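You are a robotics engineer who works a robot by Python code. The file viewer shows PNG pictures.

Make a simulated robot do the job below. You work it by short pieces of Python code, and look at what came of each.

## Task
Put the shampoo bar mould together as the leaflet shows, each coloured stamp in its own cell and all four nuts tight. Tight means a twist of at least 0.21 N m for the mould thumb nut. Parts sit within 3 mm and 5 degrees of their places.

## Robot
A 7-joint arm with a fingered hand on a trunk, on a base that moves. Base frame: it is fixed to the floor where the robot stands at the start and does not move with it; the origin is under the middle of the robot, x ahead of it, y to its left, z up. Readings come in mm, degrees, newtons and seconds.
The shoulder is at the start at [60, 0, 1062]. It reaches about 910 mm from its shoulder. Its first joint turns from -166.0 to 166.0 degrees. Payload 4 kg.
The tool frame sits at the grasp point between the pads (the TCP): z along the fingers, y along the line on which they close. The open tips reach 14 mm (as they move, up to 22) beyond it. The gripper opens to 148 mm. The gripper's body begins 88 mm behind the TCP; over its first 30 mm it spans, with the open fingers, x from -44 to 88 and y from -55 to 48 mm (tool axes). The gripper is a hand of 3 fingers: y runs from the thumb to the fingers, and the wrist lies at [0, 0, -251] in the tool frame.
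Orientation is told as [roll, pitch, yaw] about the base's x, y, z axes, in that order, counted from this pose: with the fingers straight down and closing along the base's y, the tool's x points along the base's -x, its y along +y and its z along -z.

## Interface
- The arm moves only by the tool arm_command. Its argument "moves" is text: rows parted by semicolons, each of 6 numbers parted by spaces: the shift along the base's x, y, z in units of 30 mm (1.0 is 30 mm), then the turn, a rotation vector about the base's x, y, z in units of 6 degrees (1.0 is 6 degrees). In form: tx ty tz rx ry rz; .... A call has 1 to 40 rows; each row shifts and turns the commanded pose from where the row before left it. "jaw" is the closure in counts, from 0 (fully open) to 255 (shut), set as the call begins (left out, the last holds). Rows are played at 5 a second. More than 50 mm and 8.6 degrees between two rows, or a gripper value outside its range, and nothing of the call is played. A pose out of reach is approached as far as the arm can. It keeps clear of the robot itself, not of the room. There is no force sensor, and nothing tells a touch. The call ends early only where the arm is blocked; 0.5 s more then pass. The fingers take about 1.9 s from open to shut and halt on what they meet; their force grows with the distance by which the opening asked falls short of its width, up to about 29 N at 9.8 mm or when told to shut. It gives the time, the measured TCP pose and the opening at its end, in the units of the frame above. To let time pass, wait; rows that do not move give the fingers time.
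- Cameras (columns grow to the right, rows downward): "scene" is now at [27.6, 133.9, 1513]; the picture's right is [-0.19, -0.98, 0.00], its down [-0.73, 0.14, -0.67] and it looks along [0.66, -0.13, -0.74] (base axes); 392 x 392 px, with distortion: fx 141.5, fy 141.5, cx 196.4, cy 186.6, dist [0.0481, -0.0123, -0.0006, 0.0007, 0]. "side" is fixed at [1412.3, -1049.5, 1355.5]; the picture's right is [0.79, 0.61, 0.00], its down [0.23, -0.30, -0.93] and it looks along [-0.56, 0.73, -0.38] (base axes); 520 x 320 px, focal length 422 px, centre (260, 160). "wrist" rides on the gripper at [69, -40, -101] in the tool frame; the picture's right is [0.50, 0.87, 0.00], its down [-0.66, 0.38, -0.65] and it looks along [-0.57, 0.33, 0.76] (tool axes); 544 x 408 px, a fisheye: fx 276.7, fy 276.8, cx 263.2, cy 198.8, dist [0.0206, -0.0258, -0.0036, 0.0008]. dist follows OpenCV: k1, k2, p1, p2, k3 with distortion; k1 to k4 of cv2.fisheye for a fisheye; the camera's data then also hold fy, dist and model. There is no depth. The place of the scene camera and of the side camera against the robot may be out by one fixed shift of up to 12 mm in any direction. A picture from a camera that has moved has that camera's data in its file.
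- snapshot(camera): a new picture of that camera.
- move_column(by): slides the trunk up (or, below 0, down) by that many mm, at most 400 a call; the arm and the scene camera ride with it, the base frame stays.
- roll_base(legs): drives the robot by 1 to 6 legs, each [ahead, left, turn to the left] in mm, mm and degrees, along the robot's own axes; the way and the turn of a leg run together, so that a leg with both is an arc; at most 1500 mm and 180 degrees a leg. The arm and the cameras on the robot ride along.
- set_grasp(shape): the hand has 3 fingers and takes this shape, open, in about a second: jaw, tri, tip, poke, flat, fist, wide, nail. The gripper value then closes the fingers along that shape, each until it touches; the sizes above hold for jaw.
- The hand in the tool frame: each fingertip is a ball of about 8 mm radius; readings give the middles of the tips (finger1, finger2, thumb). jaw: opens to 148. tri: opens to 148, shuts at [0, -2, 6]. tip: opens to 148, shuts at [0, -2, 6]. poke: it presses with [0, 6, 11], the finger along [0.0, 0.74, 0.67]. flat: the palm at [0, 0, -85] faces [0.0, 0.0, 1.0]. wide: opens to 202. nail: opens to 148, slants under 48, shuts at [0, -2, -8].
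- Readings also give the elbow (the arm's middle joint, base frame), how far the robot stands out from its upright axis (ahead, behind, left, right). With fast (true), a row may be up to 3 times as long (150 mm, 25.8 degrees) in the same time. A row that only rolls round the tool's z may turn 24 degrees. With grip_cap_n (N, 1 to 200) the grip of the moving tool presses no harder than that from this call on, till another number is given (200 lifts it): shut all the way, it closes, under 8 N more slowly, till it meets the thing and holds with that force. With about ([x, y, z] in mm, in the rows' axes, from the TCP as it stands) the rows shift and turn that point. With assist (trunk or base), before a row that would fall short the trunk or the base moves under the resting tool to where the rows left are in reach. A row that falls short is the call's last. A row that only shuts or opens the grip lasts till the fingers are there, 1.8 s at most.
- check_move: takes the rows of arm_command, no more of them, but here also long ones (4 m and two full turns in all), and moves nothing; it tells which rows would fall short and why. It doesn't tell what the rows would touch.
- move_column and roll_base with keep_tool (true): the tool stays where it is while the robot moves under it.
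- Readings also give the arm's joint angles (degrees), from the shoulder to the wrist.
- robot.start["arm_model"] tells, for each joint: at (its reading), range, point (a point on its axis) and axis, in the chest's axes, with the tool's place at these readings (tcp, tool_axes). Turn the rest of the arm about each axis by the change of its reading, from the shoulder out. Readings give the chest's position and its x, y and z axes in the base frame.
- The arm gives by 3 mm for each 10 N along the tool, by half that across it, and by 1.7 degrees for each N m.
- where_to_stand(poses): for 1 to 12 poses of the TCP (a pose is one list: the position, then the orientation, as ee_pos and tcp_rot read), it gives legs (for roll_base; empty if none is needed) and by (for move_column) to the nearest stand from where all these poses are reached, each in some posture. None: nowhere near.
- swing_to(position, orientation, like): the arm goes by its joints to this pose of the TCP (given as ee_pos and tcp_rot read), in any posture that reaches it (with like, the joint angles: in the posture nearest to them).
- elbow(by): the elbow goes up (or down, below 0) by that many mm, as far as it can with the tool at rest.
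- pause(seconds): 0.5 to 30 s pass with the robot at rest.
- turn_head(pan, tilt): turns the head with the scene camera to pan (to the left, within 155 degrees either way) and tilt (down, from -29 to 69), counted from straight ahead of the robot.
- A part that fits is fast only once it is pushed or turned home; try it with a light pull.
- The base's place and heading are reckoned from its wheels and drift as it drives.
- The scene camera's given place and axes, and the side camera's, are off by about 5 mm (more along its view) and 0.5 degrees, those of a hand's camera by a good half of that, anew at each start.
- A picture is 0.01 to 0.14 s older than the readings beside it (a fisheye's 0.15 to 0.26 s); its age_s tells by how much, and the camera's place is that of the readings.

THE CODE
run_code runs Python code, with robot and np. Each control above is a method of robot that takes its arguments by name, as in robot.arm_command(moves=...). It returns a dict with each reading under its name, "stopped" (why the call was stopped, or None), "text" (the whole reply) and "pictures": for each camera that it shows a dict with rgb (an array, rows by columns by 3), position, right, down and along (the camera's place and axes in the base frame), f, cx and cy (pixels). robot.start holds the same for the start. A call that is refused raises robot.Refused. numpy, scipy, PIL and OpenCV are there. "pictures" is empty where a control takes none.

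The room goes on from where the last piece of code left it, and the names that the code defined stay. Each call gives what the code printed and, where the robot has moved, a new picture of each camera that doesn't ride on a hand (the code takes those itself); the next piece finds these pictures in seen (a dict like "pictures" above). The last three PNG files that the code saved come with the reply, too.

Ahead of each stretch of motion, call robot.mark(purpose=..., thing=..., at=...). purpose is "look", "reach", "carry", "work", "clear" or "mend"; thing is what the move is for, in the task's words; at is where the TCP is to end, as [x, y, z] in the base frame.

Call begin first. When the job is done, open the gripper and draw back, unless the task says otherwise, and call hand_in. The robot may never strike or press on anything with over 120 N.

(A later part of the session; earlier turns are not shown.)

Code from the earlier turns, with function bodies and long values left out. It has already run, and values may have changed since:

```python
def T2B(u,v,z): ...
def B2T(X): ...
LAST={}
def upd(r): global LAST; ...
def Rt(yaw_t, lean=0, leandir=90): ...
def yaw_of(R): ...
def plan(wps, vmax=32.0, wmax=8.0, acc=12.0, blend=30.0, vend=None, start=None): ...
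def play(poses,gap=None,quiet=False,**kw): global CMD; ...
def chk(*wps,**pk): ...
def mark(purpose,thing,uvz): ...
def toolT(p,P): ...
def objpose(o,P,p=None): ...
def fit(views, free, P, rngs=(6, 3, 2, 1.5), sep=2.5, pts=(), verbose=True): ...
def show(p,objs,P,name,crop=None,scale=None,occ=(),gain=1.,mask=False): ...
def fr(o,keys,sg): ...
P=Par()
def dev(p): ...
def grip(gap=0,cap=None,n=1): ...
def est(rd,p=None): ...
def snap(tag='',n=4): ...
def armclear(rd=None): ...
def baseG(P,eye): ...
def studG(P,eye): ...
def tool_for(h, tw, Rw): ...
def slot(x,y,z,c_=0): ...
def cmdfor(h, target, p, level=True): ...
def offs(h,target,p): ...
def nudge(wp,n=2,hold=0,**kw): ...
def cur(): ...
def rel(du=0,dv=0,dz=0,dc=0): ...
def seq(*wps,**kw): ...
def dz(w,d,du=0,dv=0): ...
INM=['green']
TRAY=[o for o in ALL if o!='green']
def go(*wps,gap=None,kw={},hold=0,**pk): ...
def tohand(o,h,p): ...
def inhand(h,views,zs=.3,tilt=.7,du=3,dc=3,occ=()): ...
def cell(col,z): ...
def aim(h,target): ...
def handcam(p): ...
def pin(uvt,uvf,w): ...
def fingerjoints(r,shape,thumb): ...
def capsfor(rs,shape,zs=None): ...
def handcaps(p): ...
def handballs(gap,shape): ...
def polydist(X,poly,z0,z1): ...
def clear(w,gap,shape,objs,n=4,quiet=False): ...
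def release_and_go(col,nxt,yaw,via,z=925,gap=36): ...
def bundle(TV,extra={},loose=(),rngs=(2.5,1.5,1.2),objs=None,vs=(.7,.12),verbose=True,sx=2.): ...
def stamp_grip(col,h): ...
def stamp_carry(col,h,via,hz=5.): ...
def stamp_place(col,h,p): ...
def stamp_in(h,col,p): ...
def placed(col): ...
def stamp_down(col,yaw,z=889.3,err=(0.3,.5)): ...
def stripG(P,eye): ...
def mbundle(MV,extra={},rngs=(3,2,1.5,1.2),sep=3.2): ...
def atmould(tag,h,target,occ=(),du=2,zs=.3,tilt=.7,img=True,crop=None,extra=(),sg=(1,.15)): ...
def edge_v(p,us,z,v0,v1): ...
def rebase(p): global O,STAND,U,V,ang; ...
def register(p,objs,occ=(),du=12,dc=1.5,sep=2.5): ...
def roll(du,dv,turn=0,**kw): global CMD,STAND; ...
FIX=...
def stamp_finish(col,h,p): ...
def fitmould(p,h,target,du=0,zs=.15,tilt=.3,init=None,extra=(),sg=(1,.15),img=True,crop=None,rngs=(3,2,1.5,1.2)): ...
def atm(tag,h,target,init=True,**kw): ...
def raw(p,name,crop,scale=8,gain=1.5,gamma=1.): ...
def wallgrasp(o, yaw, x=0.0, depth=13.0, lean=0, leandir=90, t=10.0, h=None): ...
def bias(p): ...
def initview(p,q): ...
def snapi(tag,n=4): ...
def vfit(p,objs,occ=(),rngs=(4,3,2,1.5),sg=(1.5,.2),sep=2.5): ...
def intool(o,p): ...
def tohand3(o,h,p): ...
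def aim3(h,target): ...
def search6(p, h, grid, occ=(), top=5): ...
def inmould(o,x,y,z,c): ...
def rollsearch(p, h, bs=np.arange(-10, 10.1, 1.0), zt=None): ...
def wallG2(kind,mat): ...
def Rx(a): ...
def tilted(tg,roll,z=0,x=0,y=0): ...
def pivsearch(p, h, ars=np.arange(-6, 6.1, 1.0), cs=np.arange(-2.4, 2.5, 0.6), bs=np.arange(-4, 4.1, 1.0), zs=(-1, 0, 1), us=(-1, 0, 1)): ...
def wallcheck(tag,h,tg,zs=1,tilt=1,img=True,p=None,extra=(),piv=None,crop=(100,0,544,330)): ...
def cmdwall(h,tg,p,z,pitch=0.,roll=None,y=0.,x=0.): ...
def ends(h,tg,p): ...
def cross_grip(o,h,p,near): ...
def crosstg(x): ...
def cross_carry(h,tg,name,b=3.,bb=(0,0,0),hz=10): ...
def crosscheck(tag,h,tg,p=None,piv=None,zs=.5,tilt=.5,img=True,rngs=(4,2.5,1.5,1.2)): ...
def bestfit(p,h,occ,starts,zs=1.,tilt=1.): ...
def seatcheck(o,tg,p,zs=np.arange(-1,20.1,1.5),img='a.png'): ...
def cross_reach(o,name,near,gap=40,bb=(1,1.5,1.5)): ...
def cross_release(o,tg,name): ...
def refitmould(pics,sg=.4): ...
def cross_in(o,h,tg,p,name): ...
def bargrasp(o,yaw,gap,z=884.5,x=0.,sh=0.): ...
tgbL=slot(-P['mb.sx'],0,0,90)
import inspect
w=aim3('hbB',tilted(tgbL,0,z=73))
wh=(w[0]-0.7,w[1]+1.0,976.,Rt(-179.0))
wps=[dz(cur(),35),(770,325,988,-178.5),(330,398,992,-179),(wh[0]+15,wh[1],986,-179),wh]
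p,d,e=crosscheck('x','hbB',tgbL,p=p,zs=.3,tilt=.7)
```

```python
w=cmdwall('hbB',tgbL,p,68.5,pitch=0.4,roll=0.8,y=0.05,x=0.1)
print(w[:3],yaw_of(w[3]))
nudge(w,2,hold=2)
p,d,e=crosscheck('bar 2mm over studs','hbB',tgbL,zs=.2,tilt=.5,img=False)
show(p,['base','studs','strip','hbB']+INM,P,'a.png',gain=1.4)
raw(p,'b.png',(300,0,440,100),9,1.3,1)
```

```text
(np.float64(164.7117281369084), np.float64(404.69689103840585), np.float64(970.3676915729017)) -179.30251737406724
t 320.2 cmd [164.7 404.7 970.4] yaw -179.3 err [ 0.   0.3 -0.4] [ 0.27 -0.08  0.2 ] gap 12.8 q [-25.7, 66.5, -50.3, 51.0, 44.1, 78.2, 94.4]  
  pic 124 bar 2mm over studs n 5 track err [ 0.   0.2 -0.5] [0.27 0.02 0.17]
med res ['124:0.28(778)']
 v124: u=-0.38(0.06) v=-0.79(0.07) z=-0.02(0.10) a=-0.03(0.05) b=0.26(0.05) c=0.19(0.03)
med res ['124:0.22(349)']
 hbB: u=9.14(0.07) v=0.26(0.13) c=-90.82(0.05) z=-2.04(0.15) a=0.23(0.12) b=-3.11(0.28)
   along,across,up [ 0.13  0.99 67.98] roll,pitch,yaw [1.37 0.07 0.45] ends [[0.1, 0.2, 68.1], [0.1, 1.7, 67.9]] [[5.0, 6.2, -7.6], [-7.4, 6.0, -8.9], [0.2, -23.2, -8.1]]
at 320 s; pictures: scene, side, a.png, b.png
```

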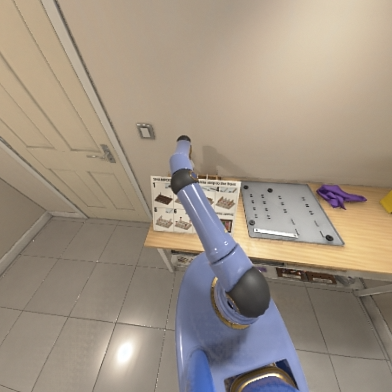

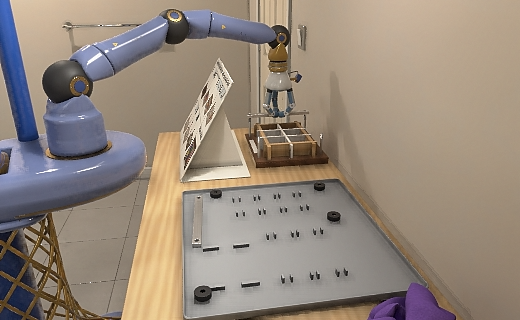

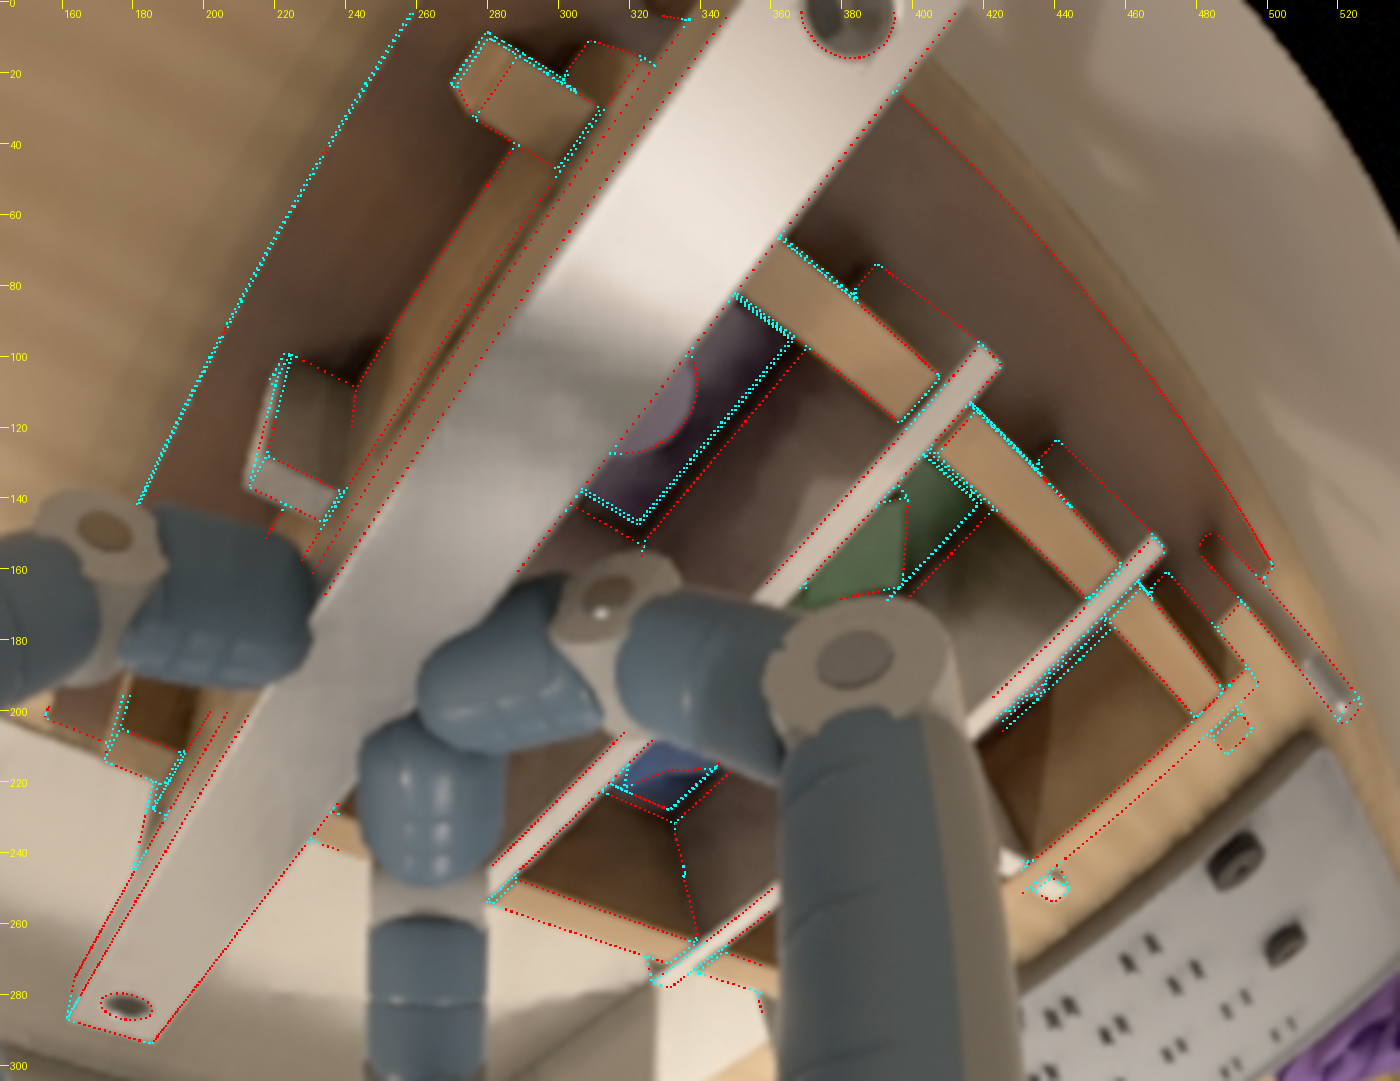

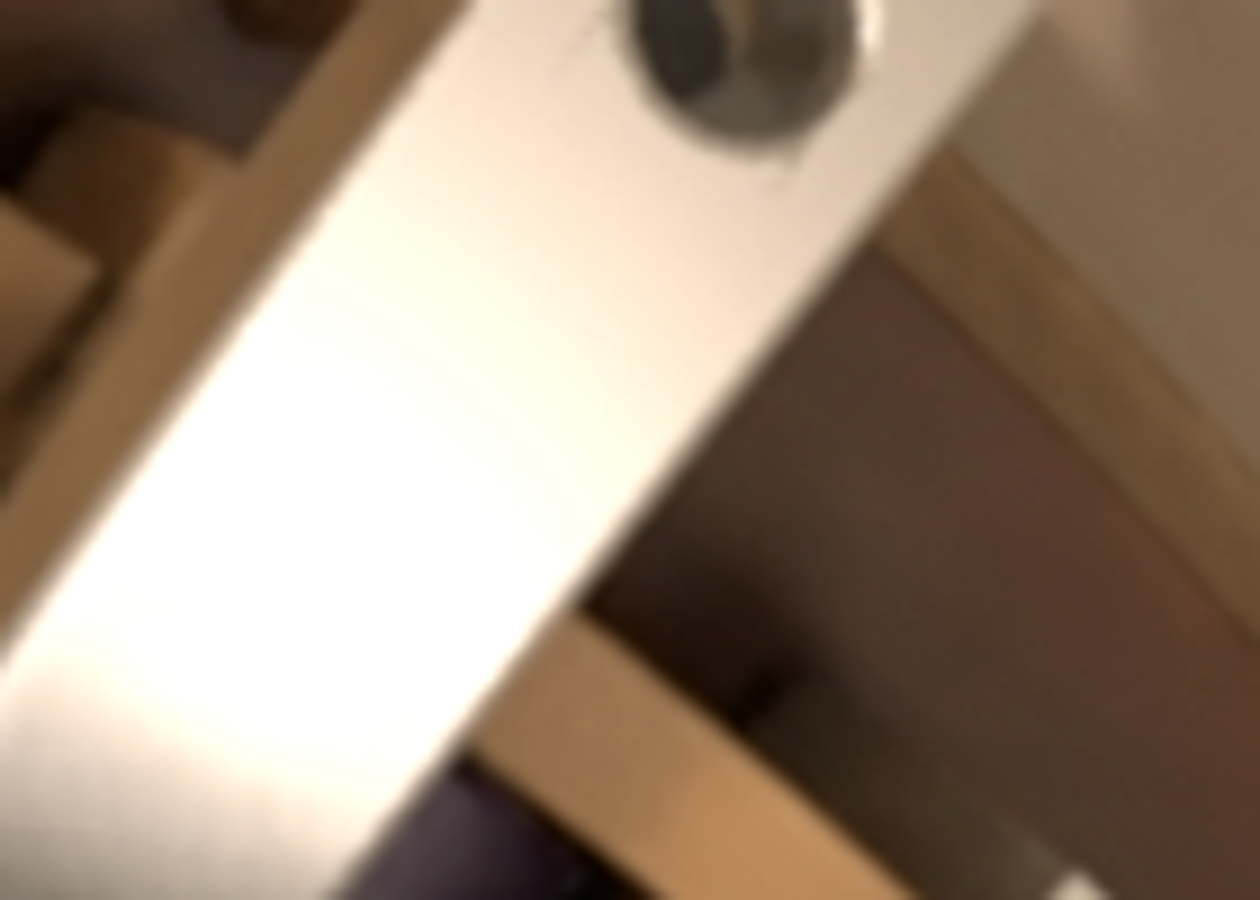

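```python
w1=rel(0.7,-0.05,-1.0,-0.35); w2=dz(w1,-3); w3=dz(w1,-6)
seq(w1,w2,w3,w3,w3)
p,d,e=crosscheck('bar on studs 5mm','hbB',tgbL,zs=.2,tilt=.7,img=False)
show(p,['base','studs','strip','hbB']+INM,P,'a.png',gain=1.4)
raw(p,'b.png',(300,0,440,100),9,1.3,1)
```

```text
t 321.3 cmd [165.4 404.6 963.4] yaw -179.7 err [ 0.1 -0.5  1.6] [0.27 0.01 0.05] gap 12.8 q [-25.8, 66.7, -50.2, 51.6, 44.2, 77.4, 94.6]  
  pic 125 bar on studs 5mm n 5 track err [0.5 0.1 1. ] [0.32 0.01 0.05]
med res ['125:0.30(868)']
 v125: u=-0.29(0.05) v=-1.03(0.06) z=0.02(0.08) a=-0.03(0.04) b=0.28(0.04) c=0.15(0.03)
med res ['125:0.21(350)']
 hbB: u=9.41(0.05) v=0.34(0.10) c=-90.67(0.05) z=-1.62(0.13) a=-0.07(0.11) b=-3.70(0.27)
   along,across,up [-0.18  0.01 62.97] roll,pitch,yaw [ 1.98 -0.28  0.09] ends [[-0.2, -0.1, 62.5], [-0.2, 0.1, 63.4]] [[5.0, 6.2, -7.6], [-7.4, 6.0, -8.9], [0.2, -23.2, -8.1]]
at 321 s; pictures: scene, side, a.png, b.png
```

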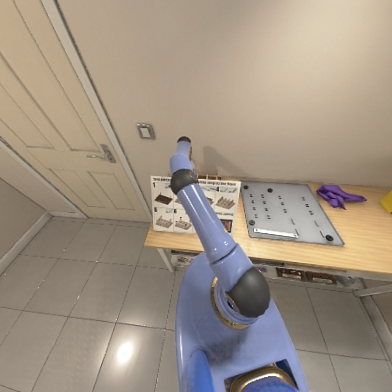

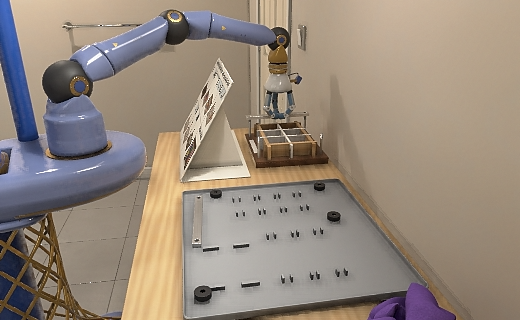

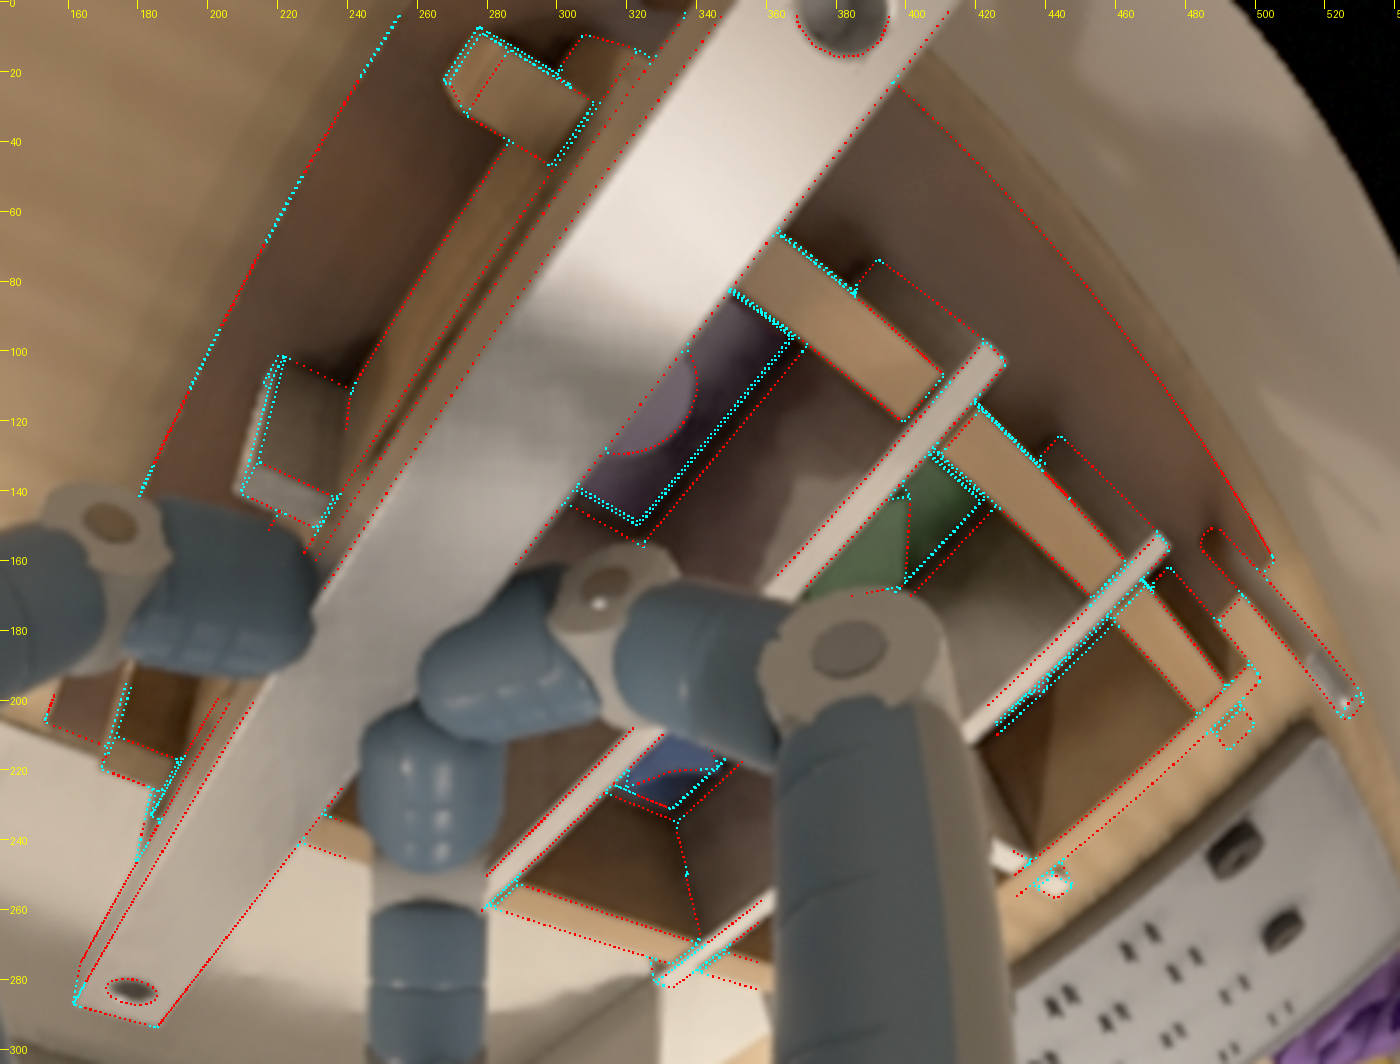

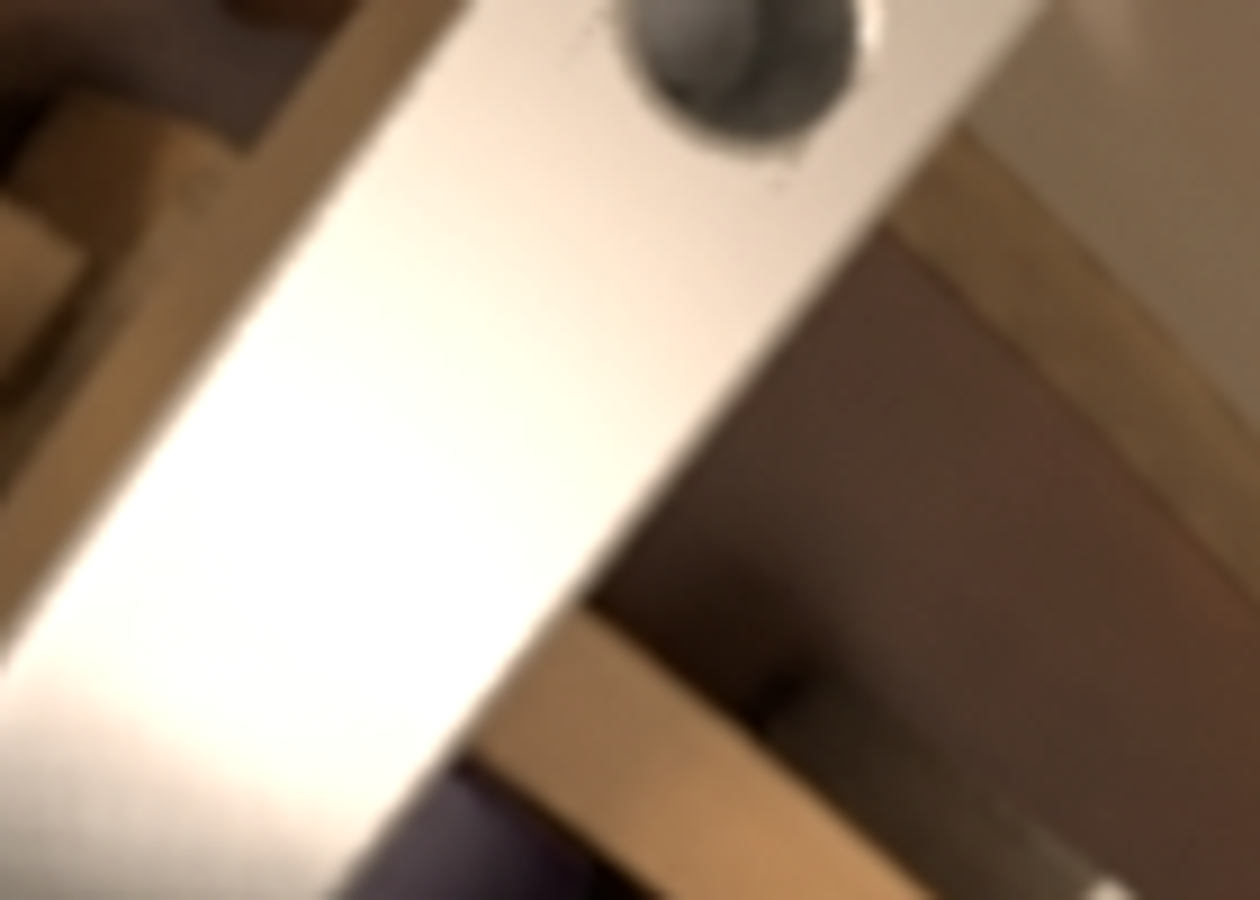

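```python
w0=cur()
seq(dz(w0,-2),dz(w0,-5),dz(w0,-8),dz(w0,-10),dz(w0,-10),dz(w0,-10))
p,d,e=crosscheck('bar on studs 14mm','hbB',tgbL,zs=.1,tilt=.4,img=False)
show(p,['base','studs','strip','hbB']+INM,P,'a.png',gain=1.4)
```

```text
t 322.7 cmd [165.4 404.6 953.4] yaw -179.7 err [ 1.  -0.7 -1.2] [0.27 0.01 0.05] gap 12.8 q [-25.9, 67.4, -49.7, 52.4, 44.4, 76.1, 94.3]  
  pic 126 bar on studs 14mm n 5 track err [ 0.9 -0.4 -0.9] [0.28 0.03 0.04]
med res ['126:0.27(953)']
 v126: u=-0.13(0.04) v=-1.14(0.05) z=1.22(0.07) a=0.02(0.04) b=0.29(0.03) c=0.13(0.02)
med res ['126:0.19(281)']
 hbB: u=9.32(0.06) v=0.33(0.11) c=-90.80(0.05) z=-1.64(0.09) a=0.06(0.12) b=-3.54(0.27)
   along,across,up [-0.8  -0.65 52.23] roll,pitch,yaw [ 1.85 -0.16 -0.07] ends [[-0.8, -0.5, 52.0], [-0.8, -0.8, 52.5]] [[5.0, 6.2, -7.6], [-7.4, 6.0, -8.9], [0.2, -23.2, -8.1]]
at 323 s; pictures: scene, side, a.png
```

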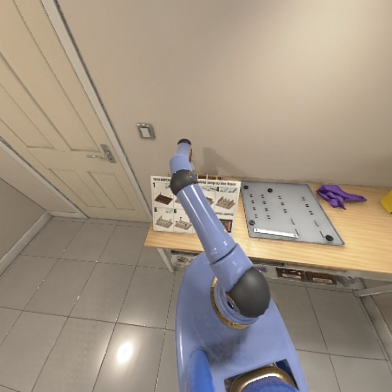

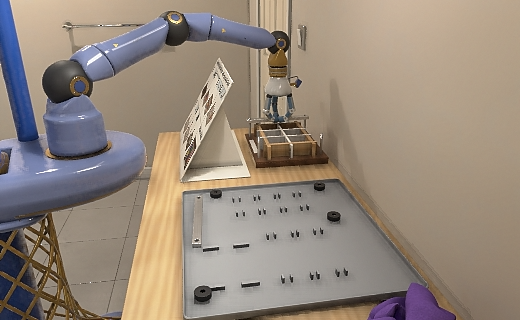

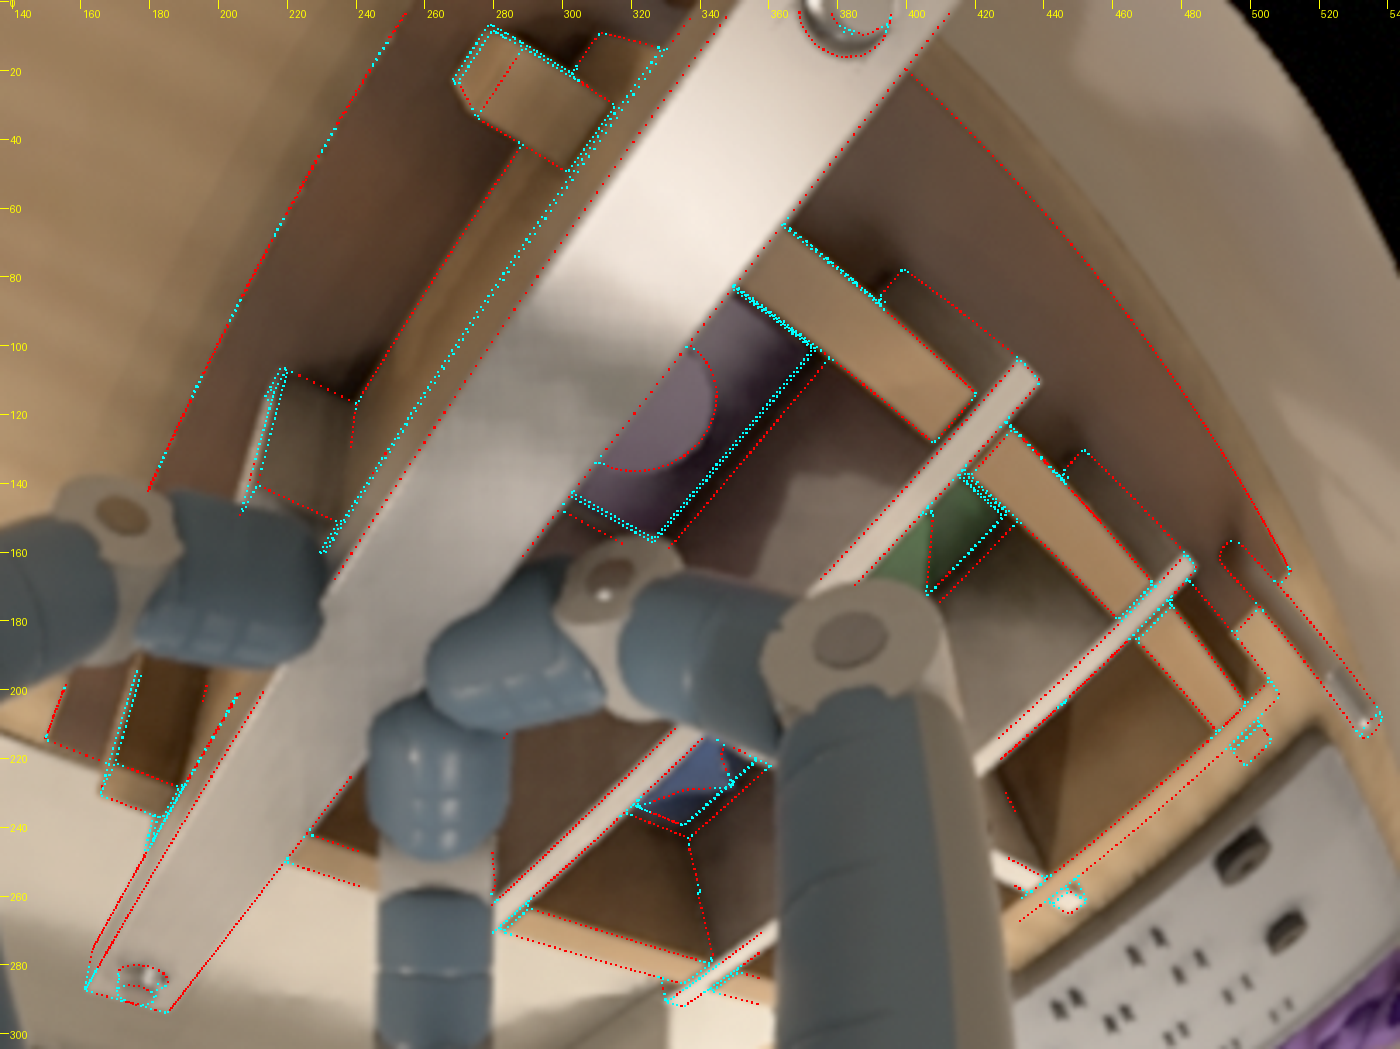

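```python
w0=rel(-0.5,0.6,0)
seq(dz(w0,-3),dz(w0,-6),dz(w0,-8.5),dz(w0,-10),dz(w0,-10),dz(w0,-10))
p,d,e=crosscheck('bar landed','hbB',tgbL,zs=.1,tilt=.4,img=False)
show(p,['base','studs','strip','hbB']+INM,P,'a.png',gain=1.4)
```

```text
t 324.0 cmd [164.9 405.2 943.4] yaw -179.7 err [ 2.  -0.8 -0.3] [0.27 0.01 0.05] gap 12.8 q [-25.7, 68.2, -49.3, 52.5, 44.6, 75.2, 94.2]  
  pic 127 bar landed n 5 track err [ 2.1 -0.5 -0.5] [0.27 0.02 0.  ]
med res ['127:0.28(970)']
 v127: u=-0.61(0.04) v=-0.62(0.04) z=0.20(0.06) a=0.05(0.04) b=0.33(0.03) c=0.18(0.02)
med res ['127:0.26(332)']
 hbB: u=9.41(0.05) v=0.66(0.11) c=-90.74(0.05) z=-1.59(0.09) a=-0.10(0.12) b=-3.77(0.25)
   along,across,up [-0.09 -0.78 41.67] roll,pitch,yaw [ 2.11 -0.34 -0.  ] ends [[-0.1, -0.8, 41.1], [-0.1, -0.8, 42.2]] [[5.0, 6.2, -7.6], [-7.4, 6.0, -8.9], [0.2, -23.2, -8.1]]
at 324 s; pictures: scene, side, a.png
```

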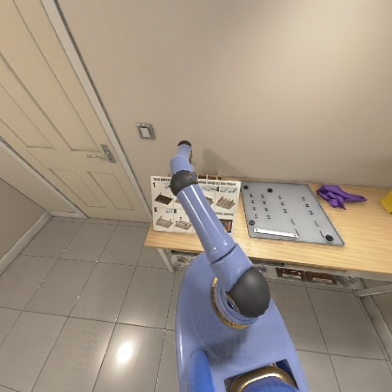

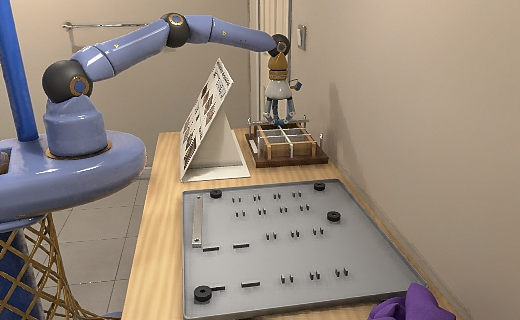

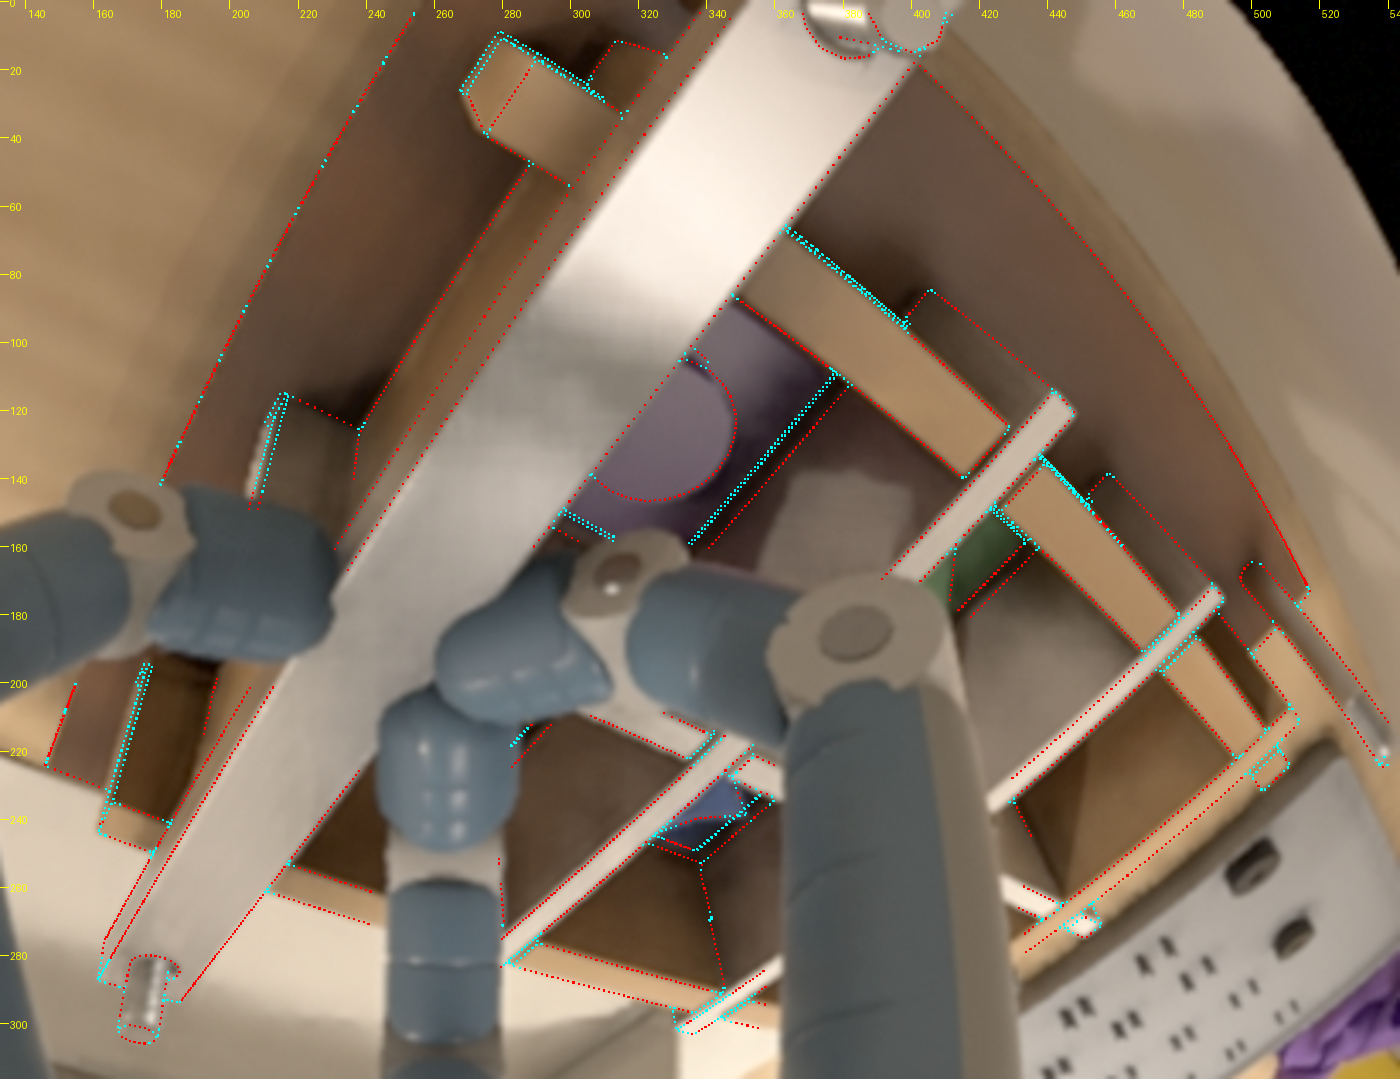

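```python
print([ (k,round(P['barA.'+k],2)) for k in 'uvzc'])
for gap in (34,36,38,40):
  for z in (884,886,888.5):
    for sh in (0,-1.5):
        w=bargrasp('barA',-272.5,gap,z=z,sh=sh); print(gap,z,sh,np.round(w[:3],1),end=' '); clear(w,gap,'nail',['barA'],n=3)
print(clear(cur(),44,'nail',INM+['studs']))
```

```text
[('u', 659.92), ('v', 122.19), ('z', 0.0), ('c', -2.5)]
34 884 0 [659.7 115.9 884. ]    clear [(-5.8, 'rim', 'f0.2'), (0.9, 'barA', 'f1.2'), (72.9, 'post', 'f0.1')]
34 884 -1.5 [659.7 117.4 884. ]    clear [(-4.6, 'rim', 'f0.2'), (-0.6, 'barA', 'f1.2'), (72.1, 'post', 'f0.1')]
34 886 0 [659.7 115.9 886. ]    clear [(-4.2, 'rim', 'f0.2'), (1.2, 'barA', 'f1.2'), (73.3, 'post', 'f0.1')]
34 886 -1.5 [659.7 117.4 886. ]    clear [(-3.3, 'rim', 'f0.2'), (-0.2, 'barA', 'f1.2'), (72.5, 'post', 'f0.1')]
34 888.5 0 [659.7 115.9 888.5]    clear [(-2.0, 'rim', 'f0.2'), (2.1, 'barA', 'f1.2'), (73.9, 'post', 'f0.1')]
34 888.5 -1.5 [659.7 117.4 888.5]    clear [(-1.3, 'rim', 'f0.2'), (0.7, 'barA', 'f1.2'), (73.2, 'post', 'f0.1')]
36 884 0 [659.6 115.7 884. ]    clear [(-6.3, 'rim', 'f0.2'), (1.7, 'barA', 'f1.2'), (72.7, 'post', 'f0.1')]
36 884 -1.5 [659.7 117.2 884. ]    clear [(-5.2, 'rim', 'f0.2'), (0.2, 'barA', 'f1.2'), (71.9, 'post', 'f0.1')]
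36 886 0 [659.6 115.7 886. ]    clear [(-4.6, 'rim', 'f0.2'), (1.9, 'barA', 'f1.2'), (73.1, 'post', 'f0.1')]
36 886 -1.5 [659.7 117.2 886. ]    clear [(-3.8, 'rim', 'f0.2'), (0.5, 'barA', 'f1.2'), (72.3, 'post', 'f0.1')]
36 888.5 0 [659.6 115.7 888.5]    clear [(-2.4, 'rim', 'f0.2'), (2.7, 'barA', 'f1.2'), (73.7, 'post', 'f0.1')]
36 888.5 -1.5 [659.7 117.2 888.5]    clear [(-1.6, 'rim', 'f0.2'), (1.4, 'barA', 'f1.2'), (72.9, 'post', 'f0.1')]
38 884 0 [659.6 115.4 884. ]    clear [(-6.7, 'rim', 'f0.2'), (2.4, 'barA', 'f1.2'), (72.4, 'post', 'f0.1')]
38 884 -1.5 [659.7 116.9 884. ]    clear [(-5.8, 'rim', 'f0.2'), (0.9, 'barA', 'f1.2'), (71.6, 'post', 'f0.1')]
38 886 0 [659.6 115.4 886. ]    clear [(-5.0, 'rim', 'f0.2'), (2.7, 'barA', 'f1.2'), (72.9, 'post', 'f0.1')]
38 886 -1.5 [659.7 116.9 886. ]    clear [(-4.2, 'rim', 'f0.2'), (1.2, 'barA', 'f1.2'), (72.1, 'post', 'f0.1')]
38 888.5 0 [659.6 115.4 888.5]    clear [(-2.8, 'rim', 'f0.2'), (3.4, 'barA', 'f1.2'), (73.4, 'post', 'f0.1')]
38 888.5 -1.5 [659.7 116.9 888.5]    clear [(-2.0, 'rim', 'f0.2'), (2.1, 'barA', 'f1.2'), (72.6, 'post', 'f0.1')]
40 884 0 [659.6 115.2 884. ]    clear [(-7.1, 'rim', 'f0.2'), (3.2, 'barA', 'f1.2'), (72.2, 'post', 'f0.1')]
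40 884 -1.5 [659.7 116.7 884. ]    clear [(-6.3, 'rim', 'f0.2'), (1.7, 'barA', 'f1.2'), (71.4, 'post', 'f0.1')]
40 886 0 [659.6 115.2 886. ]    clear [(-5.3, 'rim', 'f0.2'), (3.4, 'barA', 'f1.2'), (72.7, 'post', 'f0.1')]
40 886 -1.5 [659.7 116.7 886. ]    clear [(-4.6, 'rim', 'f0.2'), (1.9, 'barA', 'f1.2'), (71.9, 'post', 'f0.1')]
40 888.5 0 [659.6 115.2 888.5]    clear [(-3.2, 'rim', 'f0.2'), (4.1, 'barA', 'f1.2'), (73.1, 'post', 'f0.1')]
40 888.5 -1.5 [659.7 116.7 888.5]    clear [(-2.4, 'rim', 'f0.2'), (2.7, 'barA', 'f1.2'), (72.4, 'post', 'f0.1')]
   clear [(2.0, 'lW', 'f2.2'), (11.3, 'c4', 'f2.2'), (15.6, 'lB', 'f0.1'), (19.0, 'lA', 'f1.1')]
[(2.0, 'lW', 'f2.2'), (11.3, 'c4', 'f2.2'), (15.6, 'lB', 'f0.1'), (19.0, 'lA', 'f1.1'), (26.9, 'c3', 'f1.1'), (33.5, 'purple', 'f0.2'), (33.6, 'yellow', 'f1.2'), (40.0, 'WALL', 'cam'), (44.4, 'studs', 'f0.1'), (61.1, 'green', 'f0.2'), (61.9, 'blue', 'f1.2'), (87.4, 'c2', 'f1.1'), (111.9, 'orange', 'f1.1'), (113.0, 'pink', 'f0.1'), (137.8, 'leaftop', 'body-200'), (150.5, 'c1', 'f1.1'), (151.2, 'leaf', 'body-200'), (158.3, 'leaf', 'body-95'), (161.6, 'leaf', 'f1.0'), (166.0, 'leaf', 'f1.0'), (173.8, 'leaf', 'f1.0'), (184.6, 'leaf', 'f1.0'), (197.1, 'leaf', 'f1.0'), (210.3, 'leaf', 'f1.0'), (225.5, 'leaf', 'f1.0'), (328.0, 'rim', 'f1.1'), (331.6, 'rim', 'f0.0'), (416.0, 'rim', 'f1.0'), (552.6, 'pin', 'f1.0'), (552.9, 'pin', 'f1.0'), (553.1, 'pin', 'f1.0'), (553.4, 'pin', 'f1.0'), (557.1, 'pin', 'f1.0'), (559.0, 'pin', 'f1.0'), (589.7, 'post', 'f1.0'), (605.4, 'post', 'f1.0'), (682.5, 'pin', 'f1.0'), (682.8, 'pin', 'f1.0'), (682.9, 'pin', 'f1.0'), (683.2, 'pin', 'f1.0'), (686.2, 'pin', 'f1.0'), (687.8, 'pin', 'f1.0'), (704.9, 'post', 'f1.0'), (718.1, 'post', 'f1.0'), (765.8, 'rim', 'f1.0')]
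at 324 s; pictures: none, as the robot has not moved
```

```python
mark('clear','clamp bar (left)',(165,405,985))
grip(40,n=2)
w0=cur()
go(dz(w0,38),gap=40,hold=1)
inmould('barB',-P['mb.sx'],0,40.4,90)
if 'barB' in TRAY: TRAY.remove('barB')
p=snapi('left bar released')
vfit(p,['base','studs','strip']+[o for o in INM if o[0] in 'lc' and len(o)==2],occ=['barB'])
fit([(p,['barB'],[])],{**fr('barB','uv',1.5),**fr('barB','z',1.5),**fr('barB','c',1),**fr('barB','ab',1)},P,rngs=(3,2,1.5))
show(p,['base','studs','strip']+INM,P,'a.png',gain=1.4)
wA=bargrasp('barA',-272.5,38,z=910,sh=0)
wps=[(260,385,1000,-185),(520,270,990,-235),(640,135,945,-270),wA]
print(chk(*wps,vmax=45,wmax=8.4)[:300])
```

```text
t 325.5 cmd [164.9 405.2 943.4] yaw -179.7 err [ 1.8 -0.8 -0.5] [0.27 0.11 0.05] gap 44.7 q [-25.7, 68.2, -49.3, 52.5, 44.7, 75.2, 94.2]  
   tips [[23.6, 15.0, -7.9], [-23.2, 14.0, -7.2], [-0.6, -31.4, -8.3]]
t 326.7 cmd [164.9 405.2 981.4] yaw -179.7 err [ 1.1  0.8 -0.2] [0.37 0.01 0.05] gap 40.6 q [-25.3, 65.5, -49.9, 50.4, 43.1, 79.1, 95.3]  
  pic 128 left bar released n 5 track err [ 1.6  0.7 -0.6] [ 0.37  0.02 -0.01]
med res ['128:0.37(960)']
 v128: u=-0.64(0.07) v=-1.39(0.08) z=-0.28(0.09) a=-0.02(0.05) b=0.18(0.05) c=0.13(0.02)
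med res ['128:0.18(283)']
 barB: u=-98.23(0.10) v=0.29(0.16) z=40.37(0.28) c=90.08(0.06) a=-0.28(0.21) b=0.36(0.42)
every row is in reach
fingertips at the last pose, as now bent (base frame): [[804.0, -510.0, 918.0], [771.0, -475.0, 918.0], [818.0, -462.0, 918.0]]
at 327 s; pictures: scene, side, a.png
```

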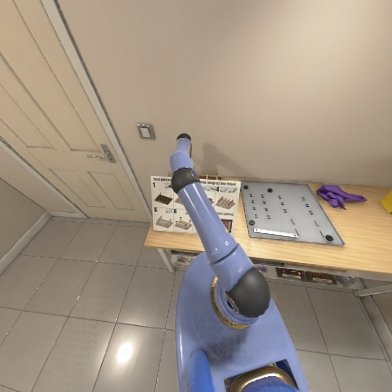

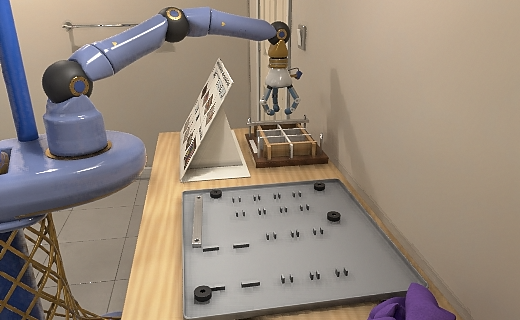

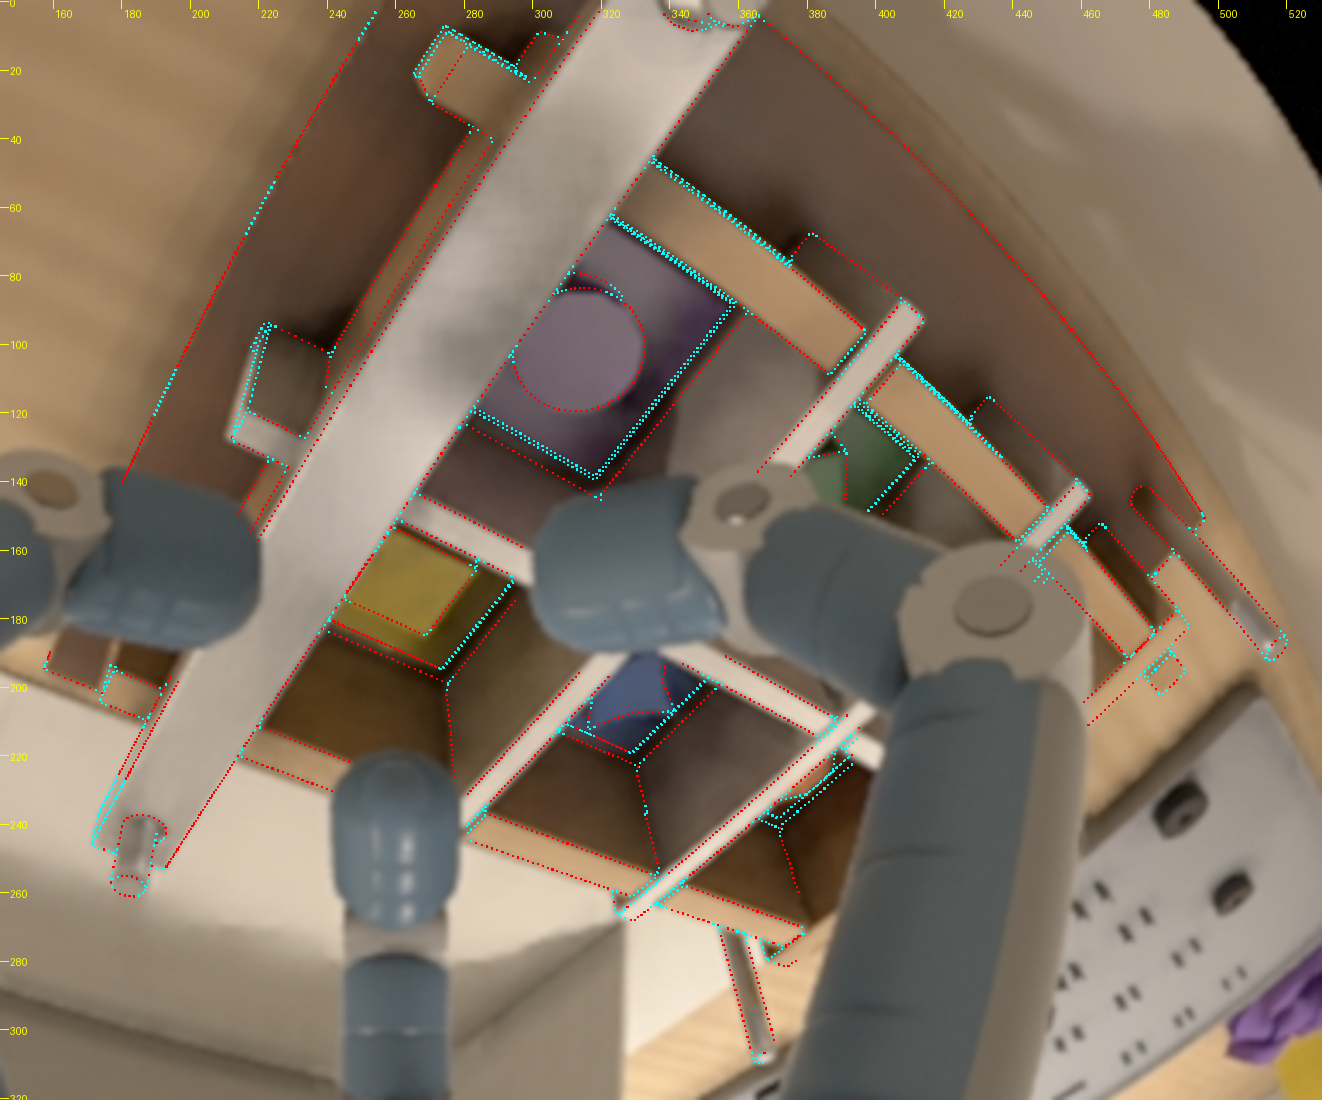

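```python
wA=bargrasp('barA',-272.5,38,z=908,sh=0)
wps=[(260,395,1000,-188),(530,315,990,-232),(648,140,940,-269),wA]
def pathclear(wps,gap,shape,objs,**pk):
    ps=plan([(T2B(*w[:3]),w[3] if isinstance(w[3],np.ndarray) else Rt(w[3])) for w in wps],**pk); best={}
    for t,R in ps:
        for d,o,n in clear((*B2T(t),R),gap,shape,objs,quiet=True):
            if o not in best or d<best[o][0]: best[o]=(d,n,B2T(t).round().tolist())
    print(len(ps),'rows; path clear',sorted([(v[0],k,v[1],v[2]) for k,v in best.items()])[:5])
pathclear(wps,38,'nail',TRAY+['studs'],vmax=45,wmax=8.4)
mark('reach','clamp bar (right)',(wA[0],wA[1]+7,884))
go(*wps,gap=38,vmax=45,wmax=8.4,vend=8,hold=2)
p=snap('over barA')
show(p,TRAY,P,'a.png',gain=1.4)
```

```text
18 rows; path clear [(14.6, 'rim', 'f0.2', [660.0, 115.0, 908.0]), (17.8, 'barA', 'f1.2', [660.0, 115.0, 908.0]), (36.9, 'studs', 'f1.2', [348.0, 369.0, 997.0]), (40.3, 'WALL', 'cam', [173.0, 404.0, 983.0]), (64.2, 'nut1', 'f1.2', [615.0, 188.0, 954.0])]
t 331.0 cmd [659.6 115.4 908. ] yaw 87.5 err [ 1.1  0.4 -0.2] [ 0.1 -0.1  0. ] gap 37.2 q [7.9, 51.7, -64.6, 122.3, 64.3, 51.9, 87.0]  
  pic 129 over barA n 5 track err [ 1.3  0.7 -0.4] [ 0.08 -0.09 -0.  ]
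at 331 s; pictures: scene, side, a.png
```

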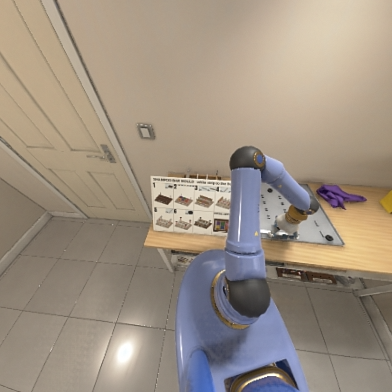

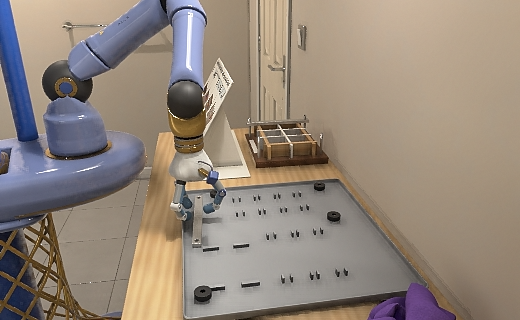

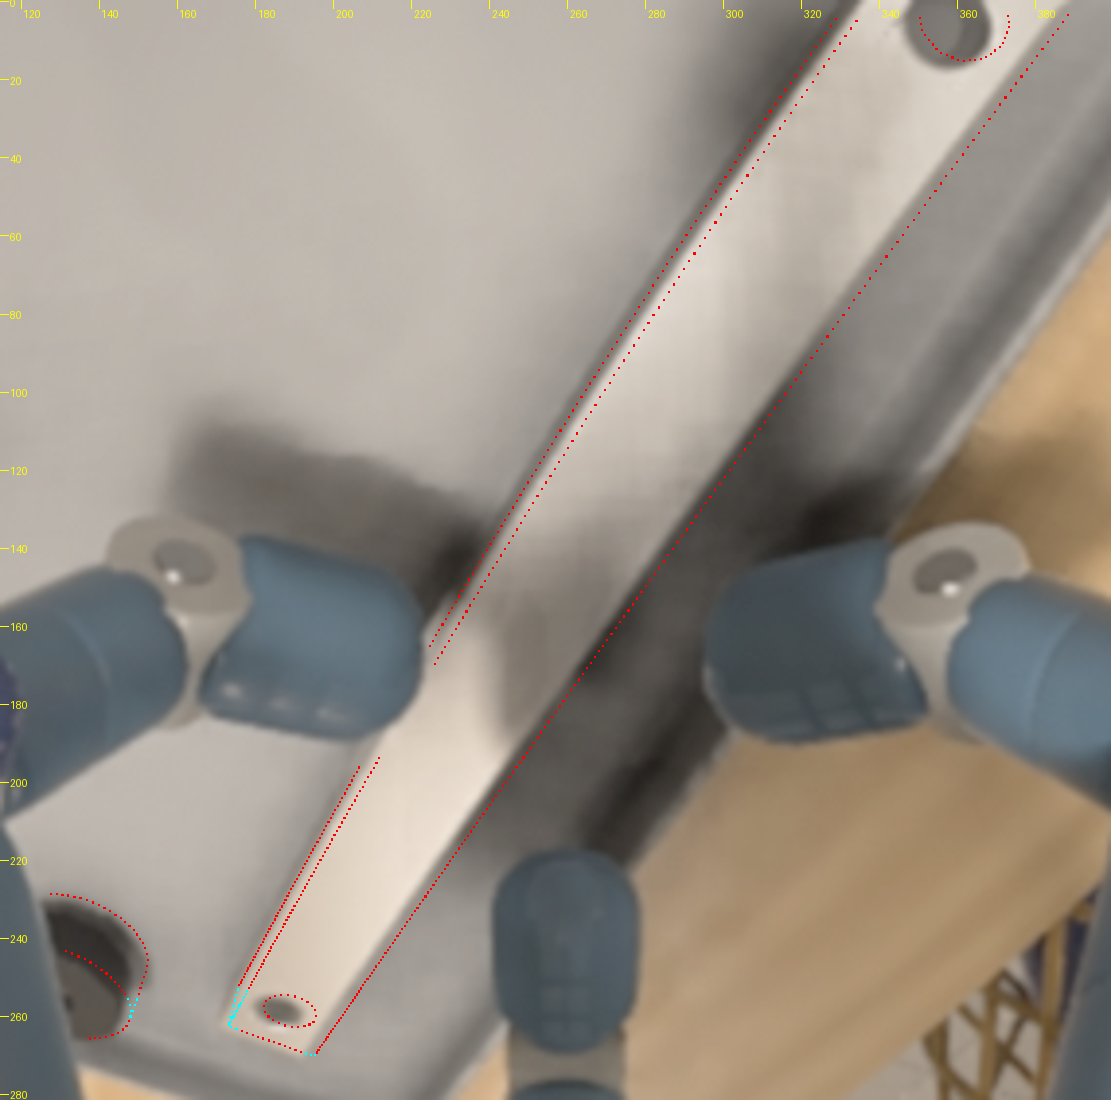

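```python
n='v%d'%p['id']
fit([(p,['barA','nut1'],[])],{**fr(n,'uv',3),**fr(n,'z',1),**fr(n,'c',.7),**fr(n,'ab',.15)},P,rngs=(6,4,3,2,1.5))
print(bias(p), toolT(p,P)[0])
show(p,TRAY,P,'a.png',gain=1.4)
```

```text
med res ['129:0.28(390)']
 v129: u=1.84(0.13) v=-1.22(0.07) z=0.73(0.18) c=0.42(0.04) a=-0.32(0.13) b=-0.24(0.11)
[ 3.09 -0.54  0.32] [662.72 114.91 908.32]
at 331 s; pictures: a.png
```

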